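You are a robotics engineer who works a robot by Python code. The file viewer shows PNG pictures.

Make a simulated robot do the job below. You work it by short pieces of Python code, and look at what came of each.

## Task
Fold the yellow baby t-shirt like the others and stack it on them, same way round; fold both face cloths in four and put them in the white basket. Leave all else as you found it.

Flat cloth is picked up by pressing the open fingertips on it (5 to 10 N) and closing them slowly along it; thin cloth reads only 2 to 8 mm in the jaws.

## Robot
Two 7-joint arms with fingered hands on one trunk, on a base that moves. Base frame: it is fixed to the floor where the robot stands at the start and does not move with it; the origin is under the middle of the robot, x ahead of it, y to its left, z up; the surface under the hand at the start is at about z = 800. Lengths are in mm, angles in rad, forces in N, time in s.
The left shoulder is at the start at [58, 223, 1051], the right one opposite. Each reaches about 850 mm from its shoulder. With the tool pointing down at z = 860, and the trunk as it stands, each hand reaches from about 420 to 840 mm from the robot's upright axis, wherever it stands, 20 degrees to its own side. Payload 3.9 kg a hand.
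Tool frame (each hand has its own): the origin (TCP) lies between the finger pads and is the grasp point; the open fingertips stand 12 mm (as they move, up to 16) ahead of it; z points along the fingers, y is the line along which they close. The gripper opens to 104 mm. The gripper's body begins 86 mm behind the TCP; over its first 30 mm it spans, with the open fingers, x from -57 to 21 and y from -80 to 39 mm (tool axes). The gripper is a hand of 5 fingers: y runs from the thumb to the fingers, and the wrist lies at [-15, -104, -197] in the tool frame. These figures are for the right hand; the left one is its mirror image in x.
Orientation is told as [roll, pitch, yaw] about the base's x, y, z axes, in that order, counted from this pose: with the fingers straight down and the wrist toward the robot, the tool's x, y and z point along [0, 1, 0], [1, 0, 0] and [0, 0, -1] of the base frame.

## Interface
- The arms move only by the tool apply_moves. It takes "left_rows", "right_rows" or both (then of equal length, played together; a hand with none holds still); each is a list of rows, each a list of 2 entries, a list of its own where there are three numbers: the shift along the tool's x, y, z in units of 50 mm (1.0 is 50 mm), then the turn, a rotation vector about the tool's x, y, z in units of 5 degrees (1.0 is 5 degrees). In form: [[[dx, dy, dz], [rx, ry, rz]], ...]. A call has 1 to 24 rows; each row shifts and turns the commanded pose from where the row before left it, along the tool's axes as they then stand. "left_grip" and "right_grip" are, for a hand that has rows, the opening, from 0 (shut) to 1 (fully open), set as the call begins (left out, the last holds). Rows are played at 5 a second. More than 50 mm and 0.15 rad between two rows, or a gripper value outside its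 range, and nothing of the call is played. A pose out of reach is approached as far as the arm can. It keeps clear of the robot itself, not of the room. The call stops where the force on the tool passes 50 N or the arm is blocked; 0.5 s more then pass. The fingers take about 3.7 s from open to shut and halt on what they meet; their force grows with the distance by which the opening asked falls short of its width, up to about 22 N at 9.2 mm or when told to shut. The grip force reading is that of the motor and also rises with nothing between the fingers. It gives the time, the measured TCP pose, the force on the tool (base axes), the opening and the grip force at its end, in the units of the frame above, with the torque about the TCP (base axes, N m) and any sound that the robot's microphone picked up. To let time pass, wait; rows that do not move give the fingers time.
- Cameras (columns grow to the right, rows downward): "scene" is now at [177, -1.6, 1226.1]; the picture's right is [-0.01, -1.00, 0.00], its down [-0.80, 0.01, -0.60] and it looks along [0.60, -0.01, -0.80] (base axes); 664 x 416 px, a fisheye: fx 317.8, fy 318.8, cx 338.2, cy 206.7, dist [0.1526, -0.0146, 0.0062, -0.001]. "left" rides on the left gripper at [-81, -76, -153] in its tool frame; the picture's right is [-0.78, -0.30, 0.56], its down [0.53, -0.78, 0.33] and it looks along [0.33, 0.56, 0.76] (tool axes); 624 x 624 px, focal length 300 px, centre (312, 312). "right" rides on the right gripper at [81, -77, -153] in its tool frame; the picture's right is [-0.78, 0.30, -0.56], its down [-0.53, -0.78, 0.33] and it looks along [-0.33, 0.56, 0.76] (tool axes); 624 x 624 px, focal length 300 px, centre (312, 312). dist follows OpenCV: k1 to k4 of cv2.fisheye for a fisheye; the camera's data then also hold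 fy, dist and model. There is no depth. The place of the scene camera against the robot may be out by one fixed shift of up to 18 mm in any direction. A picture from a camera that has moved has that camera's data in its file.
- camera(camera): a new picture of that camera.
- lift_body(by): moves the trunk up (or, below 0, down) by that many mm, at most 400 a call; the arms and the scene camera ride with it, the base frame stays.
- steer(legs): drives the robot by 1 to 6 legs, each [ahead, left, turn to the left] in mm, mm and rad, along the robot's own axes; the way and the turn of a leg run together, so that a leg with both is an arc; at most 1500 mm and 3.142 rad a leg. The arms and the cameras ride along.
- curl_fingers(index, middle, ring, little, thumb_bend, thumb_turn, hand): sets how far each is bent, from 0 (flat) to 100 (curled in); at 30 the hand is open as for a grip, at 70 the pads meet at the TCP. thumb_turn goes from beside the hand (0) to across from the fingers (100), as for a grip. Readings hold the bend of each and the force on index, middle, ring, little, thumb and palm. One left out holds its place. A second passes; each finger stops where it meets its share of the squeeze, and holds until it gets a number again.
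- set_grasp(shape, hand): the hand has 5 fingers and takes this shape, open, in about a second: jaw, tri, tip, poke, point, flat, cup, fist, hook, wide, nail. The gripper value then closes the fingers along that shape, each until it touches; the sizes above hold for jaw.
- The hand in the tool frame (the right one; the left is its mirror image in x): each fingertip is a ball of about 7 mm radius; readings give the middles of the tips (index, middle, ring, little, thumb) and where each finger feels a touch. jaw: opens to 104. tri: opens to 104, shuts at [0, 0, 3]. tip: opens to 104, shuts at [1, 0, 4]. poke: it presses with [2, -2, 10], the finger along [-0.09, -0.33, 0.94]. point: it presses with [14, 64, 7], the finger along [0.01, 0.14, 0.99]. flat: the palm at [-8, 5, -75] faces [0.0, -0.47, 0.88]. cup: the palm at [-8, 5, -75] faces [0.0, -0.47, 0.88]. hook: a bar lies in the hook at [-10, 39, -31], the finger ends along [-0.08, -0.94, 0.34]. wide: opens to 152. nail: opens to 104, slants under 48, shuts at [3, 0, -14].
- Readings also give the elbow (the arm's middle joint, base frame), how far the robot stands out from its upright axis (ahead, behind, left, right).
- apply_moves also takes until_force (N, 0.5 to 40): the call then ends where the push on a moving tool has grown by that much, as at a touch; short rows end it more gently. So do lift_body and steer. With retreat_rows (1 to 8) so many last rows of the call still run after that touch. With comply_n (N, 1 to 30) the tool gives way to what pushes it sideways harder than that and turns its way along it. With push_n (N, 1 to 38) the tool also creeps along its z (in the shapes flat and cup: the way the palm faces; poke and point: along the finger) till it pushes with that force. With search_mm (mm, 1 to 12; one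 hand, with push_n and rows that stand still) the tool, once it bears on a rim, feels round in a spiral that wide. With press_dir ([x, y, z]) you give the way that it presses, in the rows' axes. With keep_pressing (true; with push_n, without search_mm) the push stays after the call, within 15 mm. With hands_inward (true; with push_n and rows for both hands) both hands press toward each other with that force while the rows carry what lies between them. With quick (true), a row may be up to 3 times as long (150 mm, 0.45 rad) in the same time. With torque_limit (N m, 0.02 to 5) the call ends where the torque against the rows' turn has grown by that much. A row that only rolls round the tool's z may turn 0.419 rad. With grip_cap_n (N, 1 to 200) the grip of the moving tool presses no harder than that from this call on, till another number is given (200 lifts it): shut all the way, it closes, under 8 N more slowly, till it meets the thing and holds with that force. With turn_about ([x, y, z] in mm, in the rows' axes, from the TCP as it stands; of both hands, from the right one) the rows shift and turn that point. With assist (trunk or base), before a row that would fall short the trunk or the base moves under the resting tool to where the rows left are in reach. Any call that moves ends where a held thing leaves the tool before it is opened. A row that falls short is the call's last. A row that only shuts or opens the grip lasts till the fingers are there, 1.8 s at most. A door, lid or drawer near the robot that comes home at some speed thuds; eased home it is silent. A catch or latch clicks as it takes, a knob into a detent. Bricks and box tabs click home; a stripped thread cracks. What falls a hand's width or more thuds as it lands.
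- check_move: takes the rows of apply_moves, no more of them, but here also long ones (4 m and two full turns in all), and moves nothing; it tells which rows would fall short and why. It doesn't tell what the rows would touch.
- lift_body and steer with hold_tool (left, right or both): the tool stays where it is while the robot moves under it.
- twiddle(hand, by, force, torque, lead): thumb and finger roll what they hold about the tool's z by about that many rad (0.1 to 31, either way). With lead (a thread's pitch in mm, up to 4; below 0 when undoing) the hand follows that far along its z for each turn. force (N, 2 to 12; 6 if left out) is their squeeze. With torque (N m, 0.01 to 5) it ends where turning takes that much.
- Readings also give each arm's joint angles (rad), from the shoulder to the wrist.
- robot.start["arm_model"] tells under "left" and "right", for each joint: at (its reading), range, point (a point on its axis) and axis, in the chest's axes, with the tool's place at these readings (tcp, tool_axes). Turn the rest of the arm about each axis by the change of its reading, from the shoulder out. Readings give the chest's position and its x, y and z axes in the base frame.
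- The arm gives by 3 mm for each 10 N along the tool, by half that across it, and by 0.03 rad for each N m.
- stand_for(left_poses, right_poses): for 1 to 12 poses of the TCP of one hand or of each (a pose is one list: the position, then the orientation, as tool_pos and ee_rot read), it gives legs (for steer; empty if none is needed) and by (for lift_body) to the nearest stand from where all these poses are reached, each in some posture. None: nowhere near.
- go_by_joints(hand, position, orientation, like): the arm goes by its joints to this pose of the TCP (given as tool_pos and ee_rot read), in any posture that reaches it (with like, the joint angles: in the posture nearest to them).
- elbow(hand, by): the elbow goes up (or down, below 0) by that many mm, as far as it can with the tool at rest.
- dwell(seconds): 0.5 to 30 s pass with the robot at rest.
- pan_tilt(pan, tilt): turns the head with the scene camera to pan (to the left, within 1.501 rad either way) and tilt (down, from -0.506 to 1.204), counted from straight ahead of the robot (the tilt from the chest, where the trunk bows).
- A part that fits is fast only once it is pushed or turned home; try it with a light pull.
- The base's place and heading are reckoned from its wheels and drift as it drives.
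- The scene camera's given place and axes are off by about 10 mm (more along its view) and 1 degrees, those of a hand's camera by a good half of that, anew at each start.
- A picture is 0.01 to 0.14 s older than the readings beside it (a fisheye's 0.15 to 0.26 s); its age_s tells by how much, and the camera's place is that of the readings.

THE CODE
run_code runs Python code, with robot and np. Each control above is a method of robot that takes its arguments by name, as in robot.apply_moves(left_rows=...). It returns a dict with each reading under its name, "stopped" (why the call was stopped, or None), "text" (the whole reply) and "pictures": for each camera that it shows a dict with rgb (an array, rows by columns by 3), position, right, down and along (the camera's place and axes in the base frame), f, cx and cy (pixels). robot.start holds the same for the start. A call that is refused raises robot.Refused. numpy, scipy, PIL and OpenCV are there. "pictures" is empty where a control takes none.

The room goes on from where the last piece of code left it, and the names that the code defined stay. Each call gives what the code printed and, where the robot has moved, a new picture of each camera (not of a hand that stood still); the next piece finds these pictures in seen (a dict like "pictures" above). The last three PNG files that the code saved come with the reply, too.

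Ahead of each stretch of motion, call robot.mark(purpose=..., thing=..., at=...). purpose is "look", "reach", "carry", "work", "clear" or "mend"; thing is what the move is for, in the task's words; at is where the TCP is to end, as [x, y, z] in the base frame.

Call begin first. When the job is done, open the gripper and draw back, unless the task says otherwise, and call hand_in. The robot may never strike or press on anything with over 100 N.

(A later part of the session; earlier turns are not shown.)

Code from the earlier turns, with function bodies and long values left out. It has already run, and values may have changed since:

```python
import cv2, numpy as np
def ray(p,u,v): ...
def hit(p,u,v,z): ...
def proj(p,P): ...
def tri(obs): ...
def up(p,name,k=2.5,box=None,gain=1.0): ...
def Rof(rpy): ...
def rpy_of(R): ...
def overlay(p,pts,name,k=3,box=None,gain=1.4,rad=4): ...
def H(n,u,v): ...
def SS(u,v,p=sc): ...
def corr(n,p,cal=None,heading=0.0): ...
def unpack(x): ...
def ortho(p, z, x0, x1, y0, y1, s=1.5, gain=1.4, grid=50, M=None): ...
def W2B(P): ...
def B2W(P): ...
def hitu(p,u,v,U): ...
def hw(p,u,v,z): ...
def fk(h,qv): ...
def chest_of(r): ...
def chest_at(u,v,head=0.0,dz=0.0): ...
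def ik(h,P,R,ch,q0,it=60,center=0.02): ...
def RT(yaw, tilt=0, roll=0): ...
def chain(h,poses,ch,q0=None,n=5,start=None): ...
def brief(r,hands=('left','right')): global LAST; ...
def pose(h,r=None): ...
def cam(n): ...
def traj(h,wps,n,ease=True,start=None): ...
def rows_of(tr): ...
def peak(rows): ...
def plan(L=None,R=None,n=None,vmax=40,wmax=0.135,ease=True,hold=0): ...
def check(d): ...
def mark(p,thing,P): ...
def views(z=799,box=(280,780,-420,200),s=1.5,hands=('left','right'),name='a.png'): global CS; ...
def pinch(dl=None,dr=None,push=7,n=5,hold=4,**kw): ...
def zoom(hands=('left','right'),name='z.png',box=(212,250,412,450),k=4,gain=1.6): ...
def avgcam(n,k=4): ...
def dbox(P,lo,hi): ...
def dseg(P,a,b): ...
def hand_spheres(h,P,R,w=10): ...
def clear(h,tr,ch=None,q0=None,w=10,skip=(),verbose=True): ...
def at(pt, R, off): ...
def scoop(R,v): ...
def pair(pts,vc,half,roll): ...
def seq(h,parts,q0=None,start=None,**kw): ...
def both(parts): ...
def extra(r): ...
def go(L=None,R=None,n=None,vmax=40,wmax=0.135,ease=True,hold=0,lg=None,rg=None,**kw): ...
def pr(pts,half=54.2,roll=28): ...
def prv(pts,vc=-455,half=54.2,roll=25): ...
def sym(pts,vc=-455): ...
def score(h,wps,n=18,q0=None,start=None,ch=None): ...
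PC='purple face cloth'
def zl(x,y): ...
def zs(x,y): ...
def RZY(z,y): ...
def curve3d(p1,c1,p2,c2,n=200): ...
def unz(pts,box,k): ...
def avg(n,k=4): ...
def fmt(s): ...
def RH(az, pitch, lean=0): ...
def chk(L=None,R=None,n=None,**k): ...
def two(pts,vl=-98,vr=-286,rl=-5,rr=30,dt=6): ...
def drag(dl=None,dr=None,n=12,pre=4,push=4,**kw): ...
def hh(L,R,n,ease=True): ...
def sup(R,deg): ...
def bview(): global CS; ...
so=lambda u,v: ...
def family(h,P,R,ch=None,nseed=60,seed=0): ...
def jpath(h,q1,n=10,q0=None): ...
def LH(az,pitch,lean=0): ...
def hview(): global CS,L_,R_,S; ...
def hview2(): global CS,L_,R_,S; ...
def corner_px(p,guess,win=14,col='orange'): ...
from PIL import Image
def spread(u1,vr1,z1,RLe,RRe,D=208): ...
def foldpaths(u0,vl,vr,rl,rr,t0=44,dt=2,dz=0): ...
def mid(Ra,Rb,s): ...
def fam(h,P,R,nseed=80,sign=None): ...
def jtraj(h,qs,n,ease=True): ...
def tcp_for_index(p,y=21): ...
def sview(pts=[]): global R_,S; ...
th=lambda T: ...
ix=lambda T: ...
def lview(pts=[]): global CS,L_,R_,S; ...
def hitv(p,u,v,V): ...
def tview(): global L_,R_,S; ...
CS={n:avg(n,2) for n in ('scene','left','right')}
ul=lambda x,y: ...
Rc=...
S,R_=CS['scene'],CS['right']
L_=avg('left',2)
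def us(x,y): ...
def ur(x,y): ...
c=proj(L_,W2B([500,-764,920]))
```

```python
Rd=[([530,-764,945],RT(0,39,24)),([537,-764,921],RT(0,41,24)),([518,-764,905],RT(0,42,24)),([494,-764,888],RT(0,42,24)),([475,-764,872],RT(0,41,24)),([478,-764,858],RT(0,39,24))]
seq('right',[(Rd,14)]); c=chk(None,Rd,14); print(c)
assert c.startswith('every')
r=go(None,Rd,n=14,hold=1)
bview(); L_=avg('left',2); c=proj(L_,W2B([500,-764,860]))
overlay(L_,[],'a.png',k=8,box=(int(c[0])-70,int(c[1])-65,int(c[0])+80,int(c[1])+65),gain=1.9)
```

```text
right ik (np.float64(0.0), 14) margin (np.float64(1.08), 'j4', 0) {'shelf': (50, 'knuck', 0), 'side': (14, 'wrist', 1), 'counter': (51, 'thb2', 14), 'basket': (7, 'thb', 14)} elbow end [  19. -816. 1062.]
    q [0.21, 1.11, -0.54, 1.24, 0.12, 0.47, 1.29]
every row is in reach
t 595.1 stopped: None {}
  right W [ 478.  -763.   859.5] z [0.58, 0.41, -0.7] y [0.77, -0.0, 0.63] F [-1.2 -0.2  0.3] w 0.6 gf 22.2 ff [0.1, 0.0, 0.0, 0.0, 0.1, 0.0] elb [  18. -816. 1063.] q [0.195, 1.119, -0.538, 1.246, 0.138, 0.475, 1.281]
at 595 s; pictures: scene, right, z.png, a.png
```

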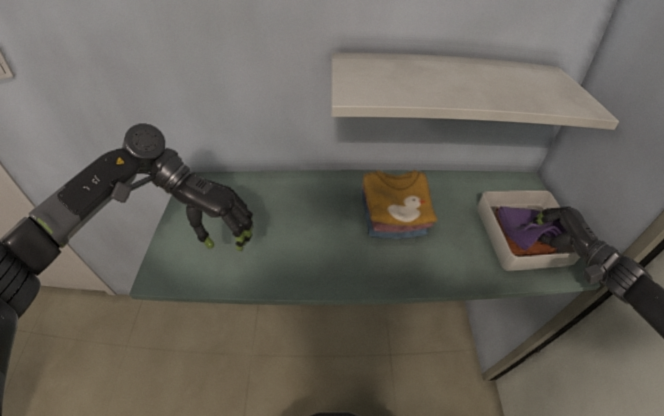

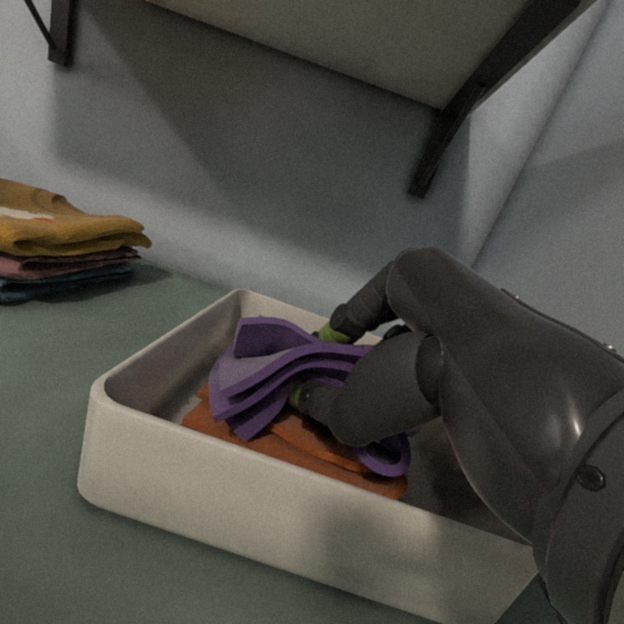

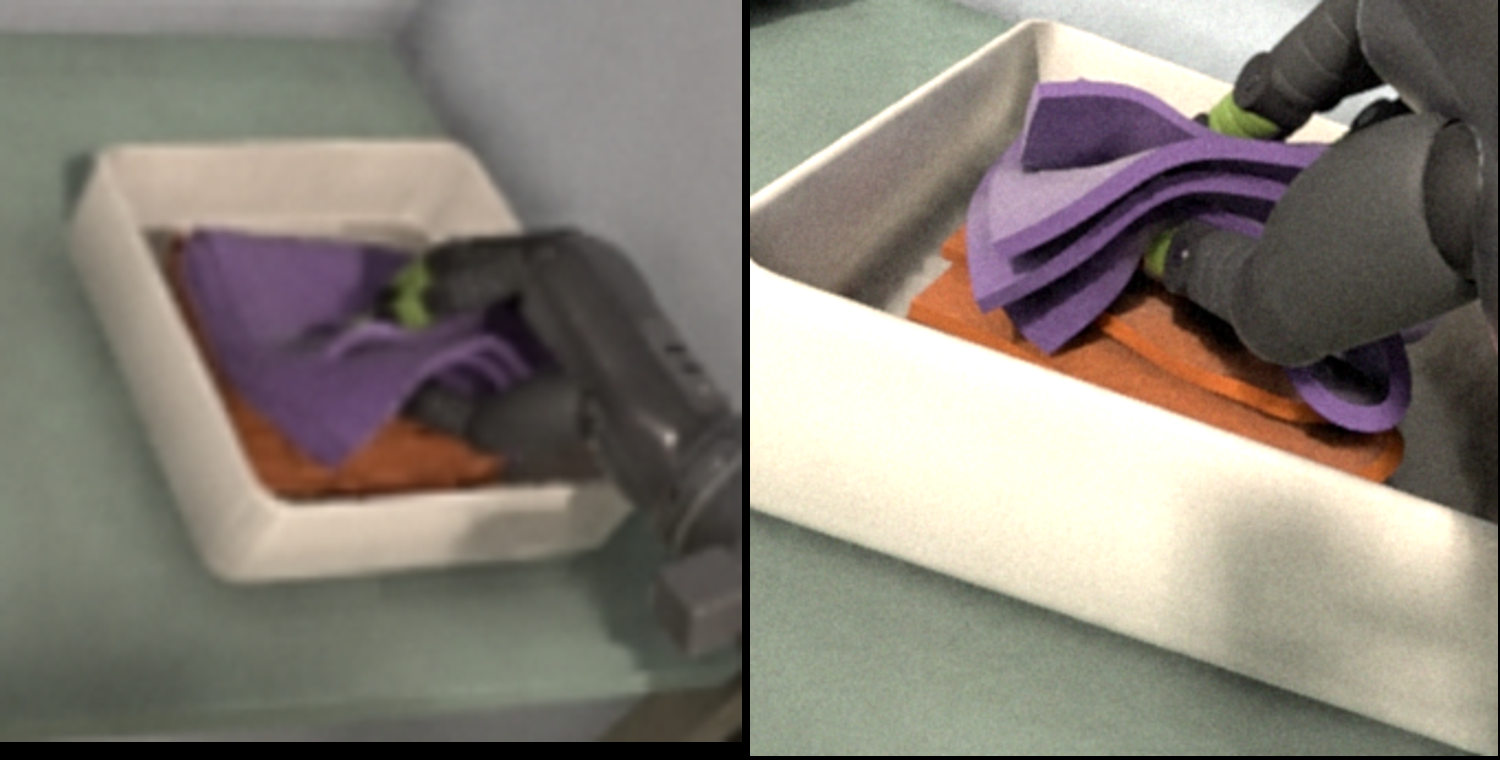

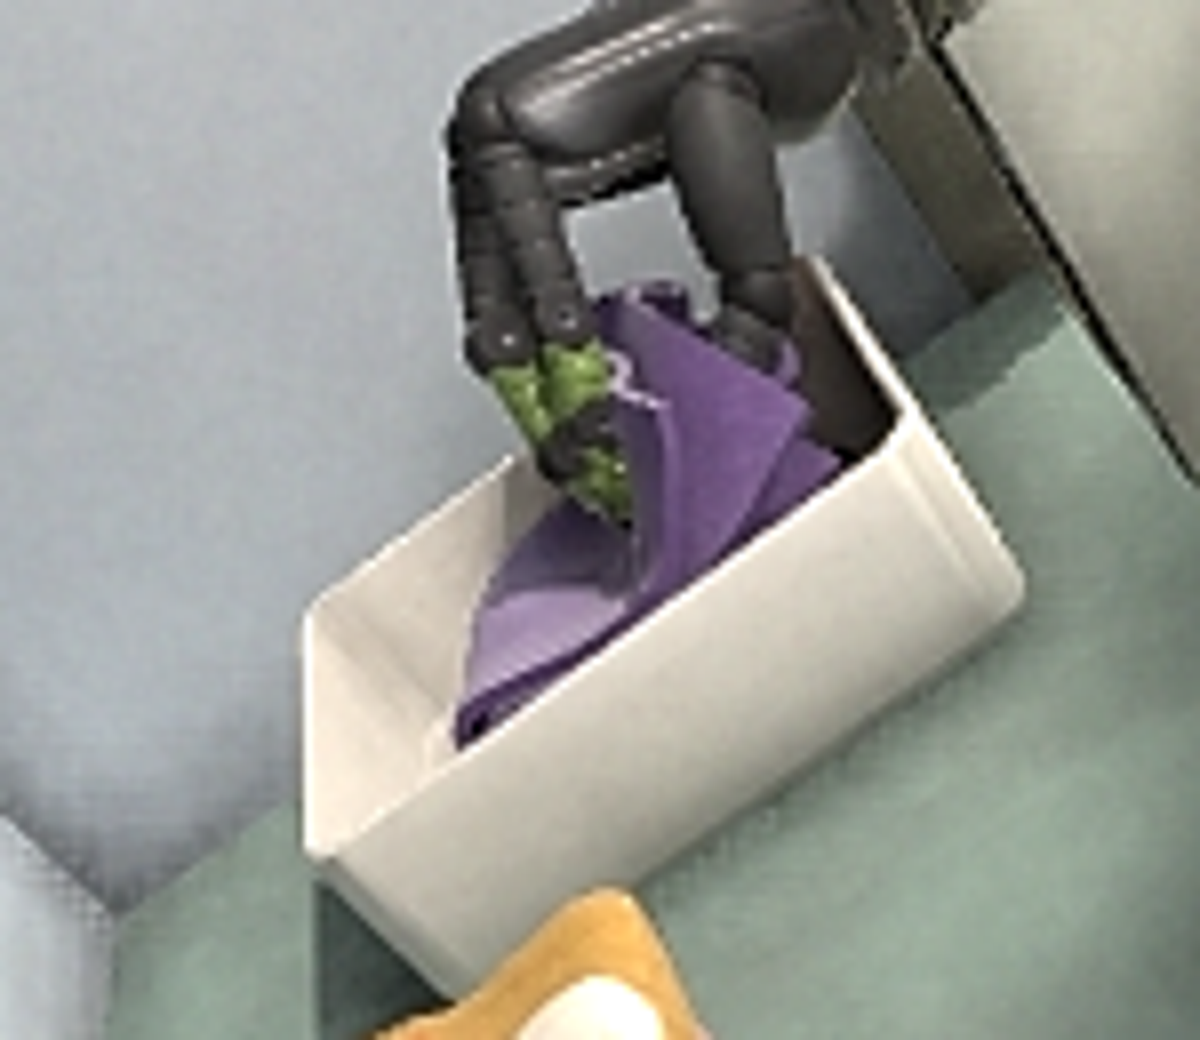

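```python
Rr=[([480,-763,861],RT(0,39,24),3),([471,-765,868],RT(0,39,24),6),([447,-768,888],RT(0,39,23),11),([420,-766,925],RT(0,38,22),15)]
seq('right',[(Rr,15)],w=30)
mark('clear',PC,Rr[-1][0])
r=go(None,Rr,n=15,ease=False,hold=1,rg=34)
bview(); L_=avg('left',2); c=proj(L_,W2B([500,-764,860]))
overlay(L_,[],'a.png',k=8,box=(int(c[0])-70,int(c[1])-65,int(c[0])+80,int(c[1])+65),gain=1.9)
```

```text
right ik (np.float64(0.0), 15) margin (np.float64(0.7), 'j1', 15) {'side': (13, 'wrist', 10), 'counter': (47, 'thb2', 0), 'basket': (7, 'thb', 1)} elbow end [ -43. -846. 1134.]
    q [-0.46, 1.34, 0.02, 1.61, 0.43, 0.34, 1.11]
t 598.6 stopped: None {}
  right W [ 420.  -765.6  924.8] z [0.57, 0.37, -0.73] y [0.79, 0.0, 0.61] F [-0.9  0.1 -0.1] w 33.9 gf 0.1 ff [0.0, 0.1, 0.0, 0.1, 0.0, 0.0] elb [ -43. -845. 1136.] q [-0.476, 1.344, 0.042, 1.623, 0.433, 0.337, 1.107]
at 599 s; pictures: scene, right, z.png, a.png
```

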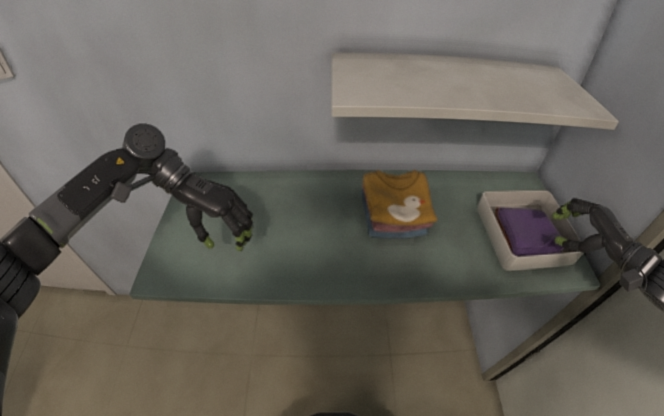

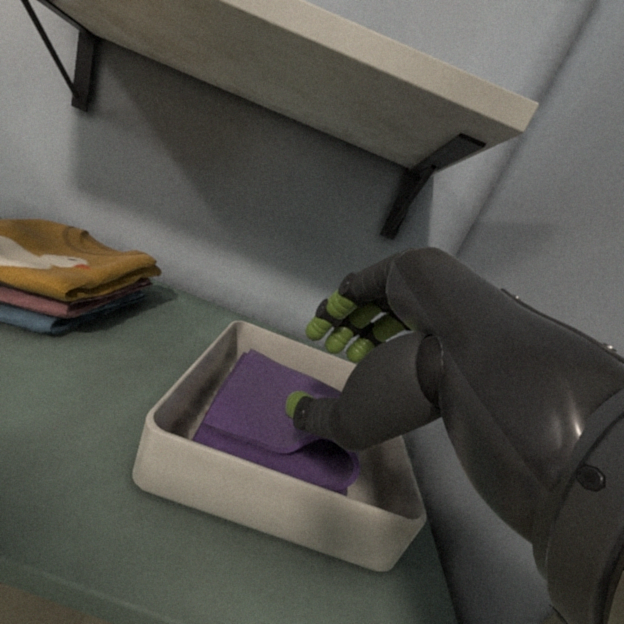

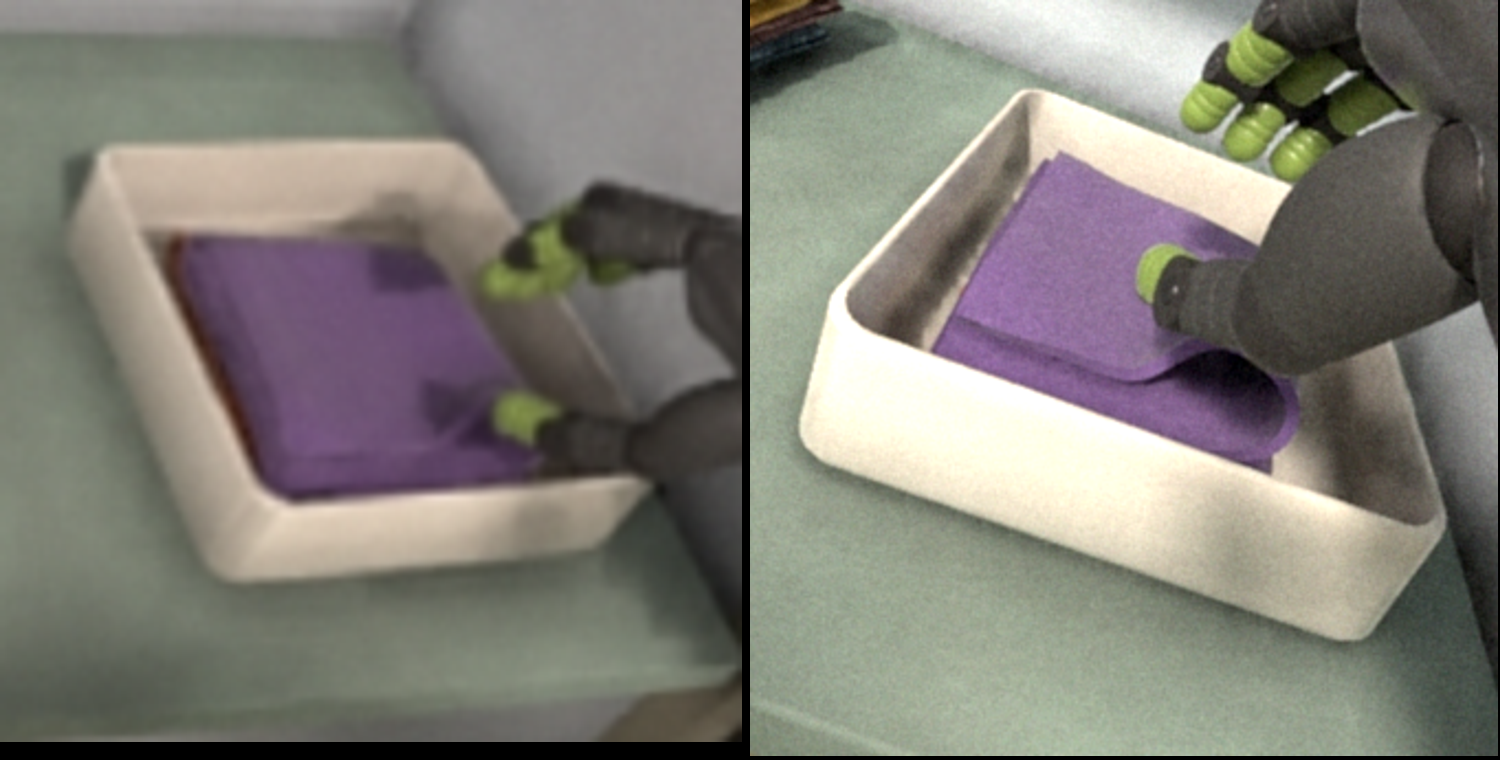

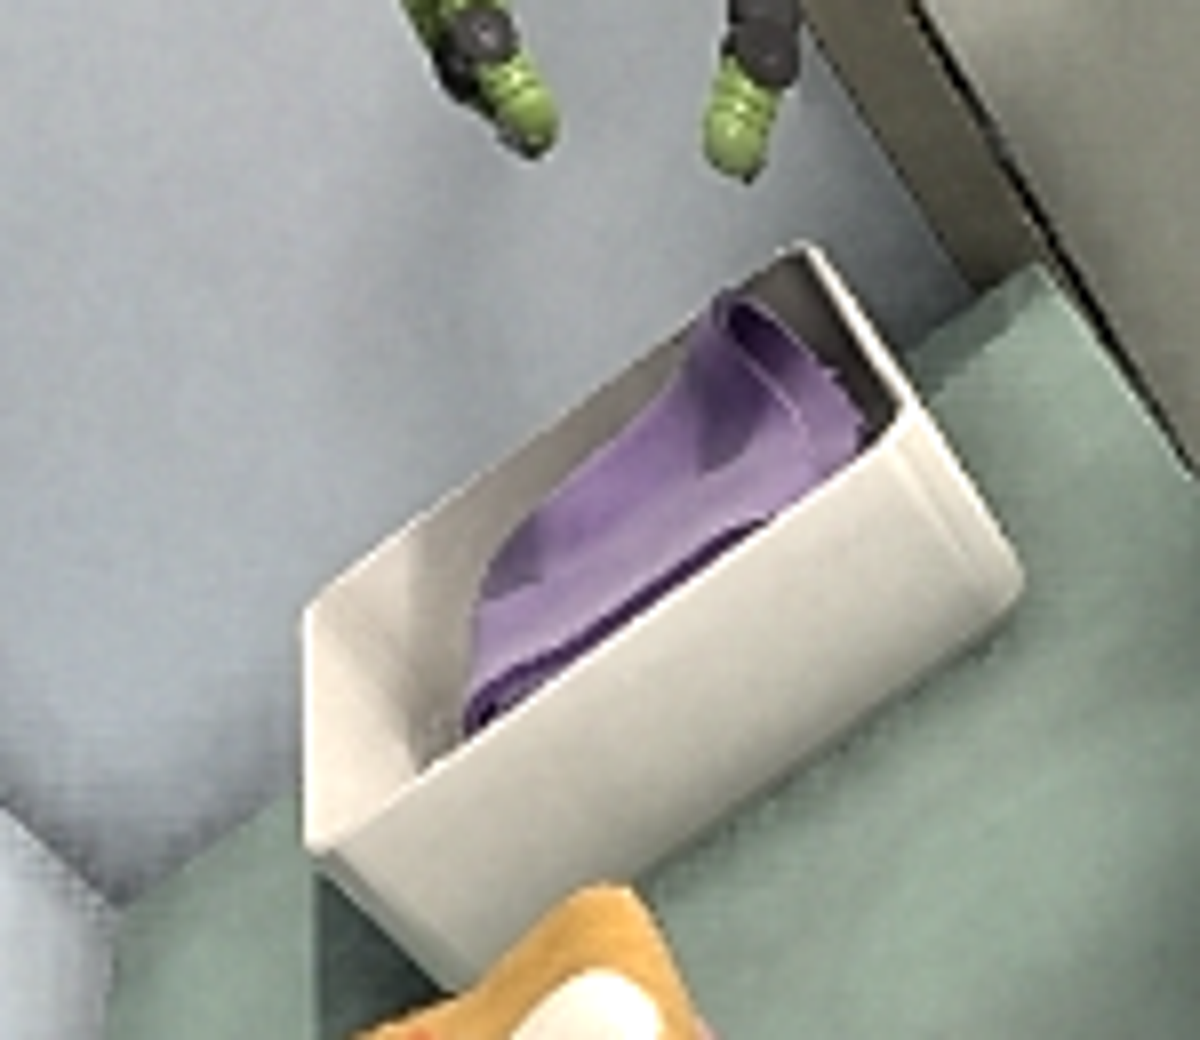

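```python
for P1,Rq in [([370,-680,1010],RT(0,25,20)),([360,-700,1000],RT(0,22,24)),([380,-660,1020],RT(0,30,20)),([360,-720,1000],RT(0,25,26))]:
    w=[(P1,Rq)]; print(fmt(score('right',w,10))); seq('right',[(w,10)],w=90); print(chk(None,w,10))
Lw=[([350,-50,980],RT(-85,10,-12))]; print(fmt(score('left',Lw,10)),chk(Lw,None,10))
```

```text
([10.9, 1.25, 0.0, 16.4], [0.13, 0.35, 0.71, 2.15, -2.11, 1.51, 2.99])
right ik (np.float64(16.4), 9) margin (np.float64(0.0), 'j1', 5) {'side': (19, 'wrist', 0), 'basket': (54, 'thb2', 0)} elbow end [  21. -651.  910.]
    q [0.13, 0.35, 0.71, 2.15, -2.11, 1.51, 2.99]
every row is in reach
([6.5, 0.58, 0.0, 5.8], [-1.14, 1.27, 0.96, 2.04, -1.34, 0.36, 3.0])
right ik (np.float64(5.9), 10) margin (np.float64(0.0), 'j7', 8) {'side': (19, 'elbow', 4), 'basket': (54, 'thb2', 0)} elbow end [ -98. -844. 1165.]
    q [-1.13, 1.27, 0.95, 2.04, -1.34, 0.36, 3.0]
every row is in reach
([4.4, 0.32, 0.0, 0.1], [-0.96, 1.29, 0.78, 2.19, 0.92, -0.29, 0.74])
right ik (np.float64(0.1), 7) margin (np.float64(0.0), 'j1', 7) {'side': (19, 'wrist', 0), 'basket': (54, 'thb2', 0)} elbow end [ -84. -845. 1155.]
    q [-0.96, 1.29, 0.78, 2.19, 0.92, -0.29, 0.74]
every row is in reach
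([6.0, 0.37, 0.03, 0.0], [-1.01, 1.21, 0.86, 1.98, -1.15, 0.4, 2.85])
right ik (np.float64(0.0), 10) margin (np.float64(0.03), 'j1', 6) {'side': (19, 'wrist', 0), 'basket': (54, 'thb2', 0)} elbow end [-107. -839. 1146.]
    q [-1.01, 1.21, 0.86, 1.98, -1.15, 0.4, 2.85]
every row is in reach
([1.3, 0.05, 0.51, 0.0], [0.97, 1.1, -0.93, 1.65, -1.03, 1.41, 2.13]) every row is in reach
at 599 s; pictures: scene
```

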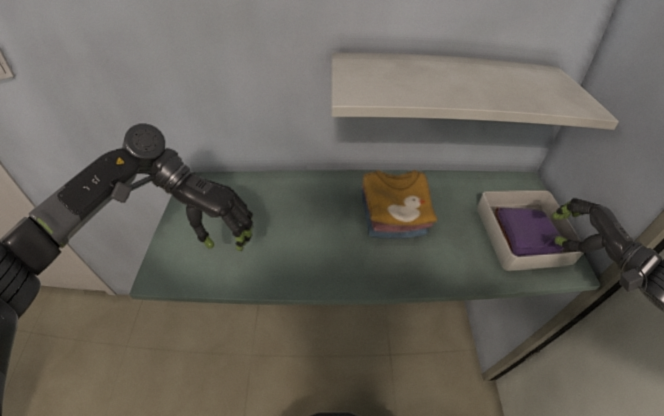

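```python
for w in [[([430,-690,965],RT(0,42,22)),([430,-620,1030],RT(0,42,16))],[([432,-690,965],RT(0,42,22)),([425,-610,1030],RT(0,34,16))],[([435,-690,965],RT(0,44,22)),([430,-600,1020],RT(0,40,14))]]:
    print(fmt(score('right',w,12))); seq('right',[(w,12)],w=90); print(chk(None,w,12))
```

```text
([2.2, 0.09, 0.32, 0.0], [-0.23, 1.12, 0.1, 2.2, 0.35, -0.42, 0.99])
right ik (np.float64(0.0), 12) margin (np.float64(0.32), 'j4', 12) {'shelf': (50, 'pip', 12), 'side': (19, 'wrist', 0), 'basket': (54, 'thb2', 0)} elbow end [ -42. -822. 1067.]
    q [-0.23, 1.12, 0.1, 2.2, 0.35, -0.42, 0.99]
every row is in reach
([2.5, 0.11, 0.29, 0.0], [-0.13, 1.27, 0.01, 2.23, 0.46, -0.54, 1.08])
right ik (np.float64(0.0), 12) margin (np.float64(0.29), 'j4', 12) {'shelf': (47, 'pip', 12), 'side': (19, 'wrist', 0), 'basket': (54, 'thb2', 0)} elbow end [ -22. -840. 1111.]
    q [-0.13, 1.27, 0.01, 2.23, 0.46, -0.54, 1.08]
every row is in reach
([2.6, 0.12, 0.27, 0.0], [-0.12, 1.06, -0.0, 2.24, 0.31, -0.56, 0.96])
right ik (np.float64(0.0), 12) margin (np.float64(0.27), 'j4', 12) {'shelf': (51, 'pip', 12), 'side': (19, 'wrist', 0), 'basket': (54, 'thb2', 0)} elbow end [ -30. -812. 1047.]
    q [-0.12, 1.06, -0.0, 2.24, 0.31, -0.56, 0.96]
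every row is in reach
at 599 s; pictures: scene
```

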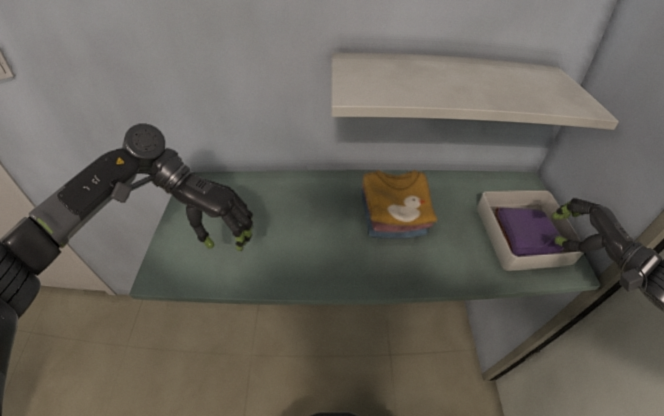

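```python
w=[([432,-690,965],RT(0,42,22)),([422,-620,1035],RT(0,32,16))]
s=score('right',w,12); print(fmt(s)); assert s[2]>.2
mark('clear','both face cloths and the yellow t-shirt',w[-1][0])
r=go(Lw,w,n=12,hold=2,lg=104,rg=104)
S=avg('scene',8); R_=avg('right',6); L_=avg('left',3)
W=Image.new('RGB',(1500,1250))
W.paste(overlay(S,[],None,k=6,box=(350,155,600,280),gain=1.5),(0,0))
W.paste(overlay(R_,[],None,k=2.4,box=(0,415,624,624),gain=1.9),(0,750)); W.save('z.png')
```

```text
([2.5, 0.11, 0.29, 0.0], [-0.21, 1.37, 0.08, 2.22, 0.51, -0.5, 1.13])
t 602.1 stopped: None {}
  left W [350.2 -49.3 980.3] z [-0.19, -0.19, -0.96] y [0.08, -0.98, 0.18] F [ 0.3  0.4 -0.5] w 94.4 gf 0.1 ff [0.0, 0.0, 0.0, 0.0, 0.0, 0.0] elb [ 114.  205. 1125.] q [0.97, 1.1, -0.927, 1.649, -1.025, 1.408, 2.131]
  right W [ 422.5 -620.3 1034.9] z [0.51, 0.28, -0.81] y [0.85, -0.0, 0.53] F [-0.7 -0.1 -0.1] w 103.0 gf 0.0 ff [0.0, 0.0, 0.1, 0.1, 0.1, 0.1] elb [ -23. -848. 1144.] q [-0.243, 1.372, 0.106, 2.224, 0.487, -0.497, 1.154]
at 604 s; pictures: scene, right, left, z.png
```

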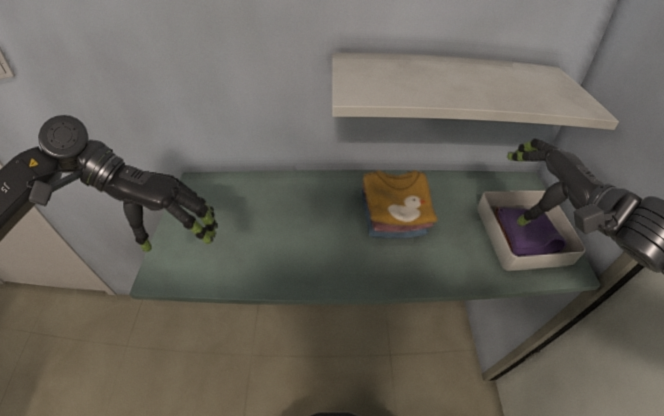

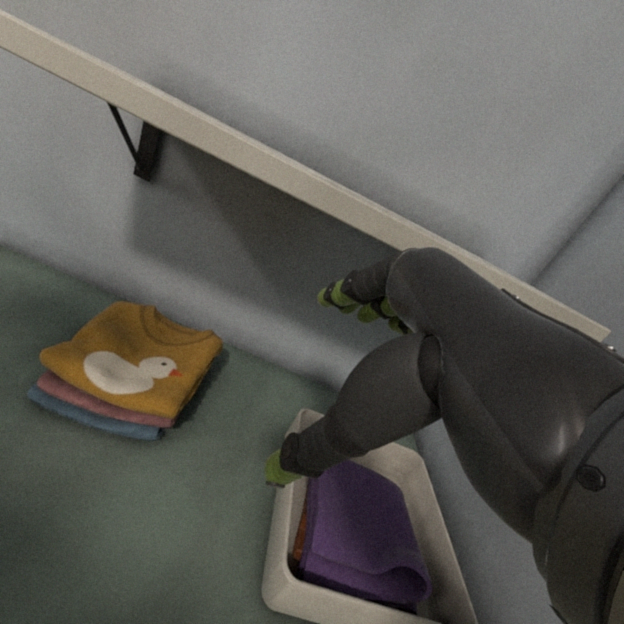

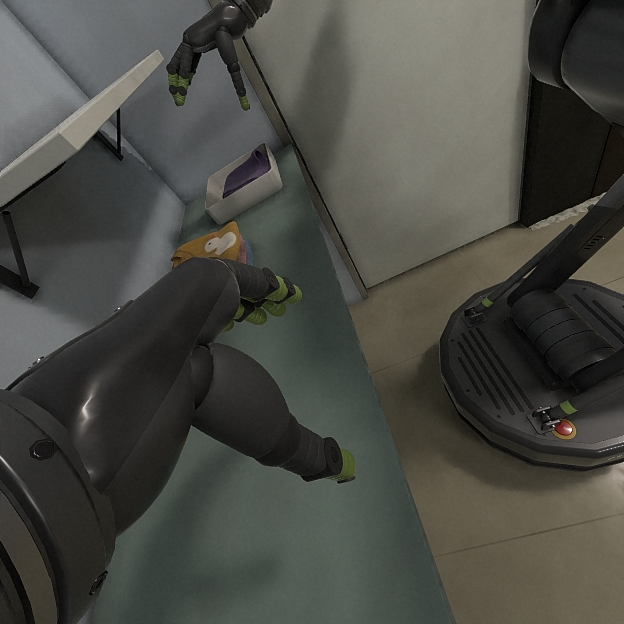

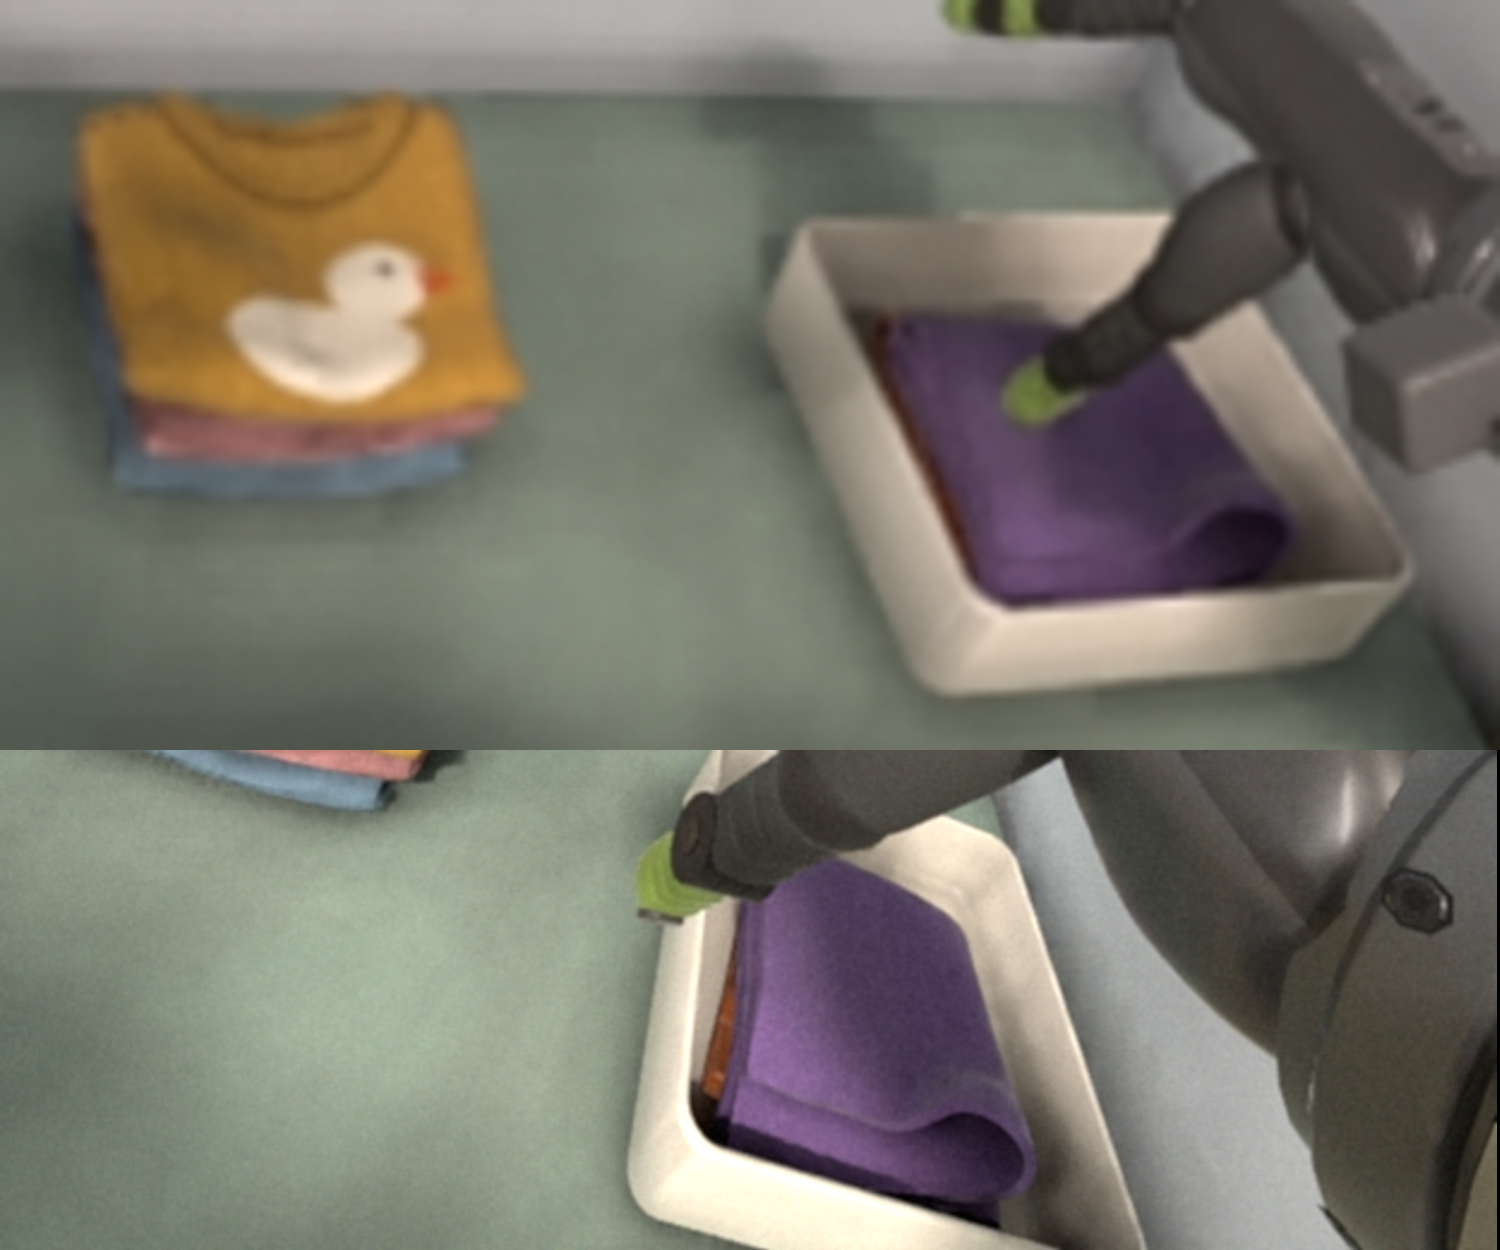

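Request:
hand_in()

```text
Handed in.
```

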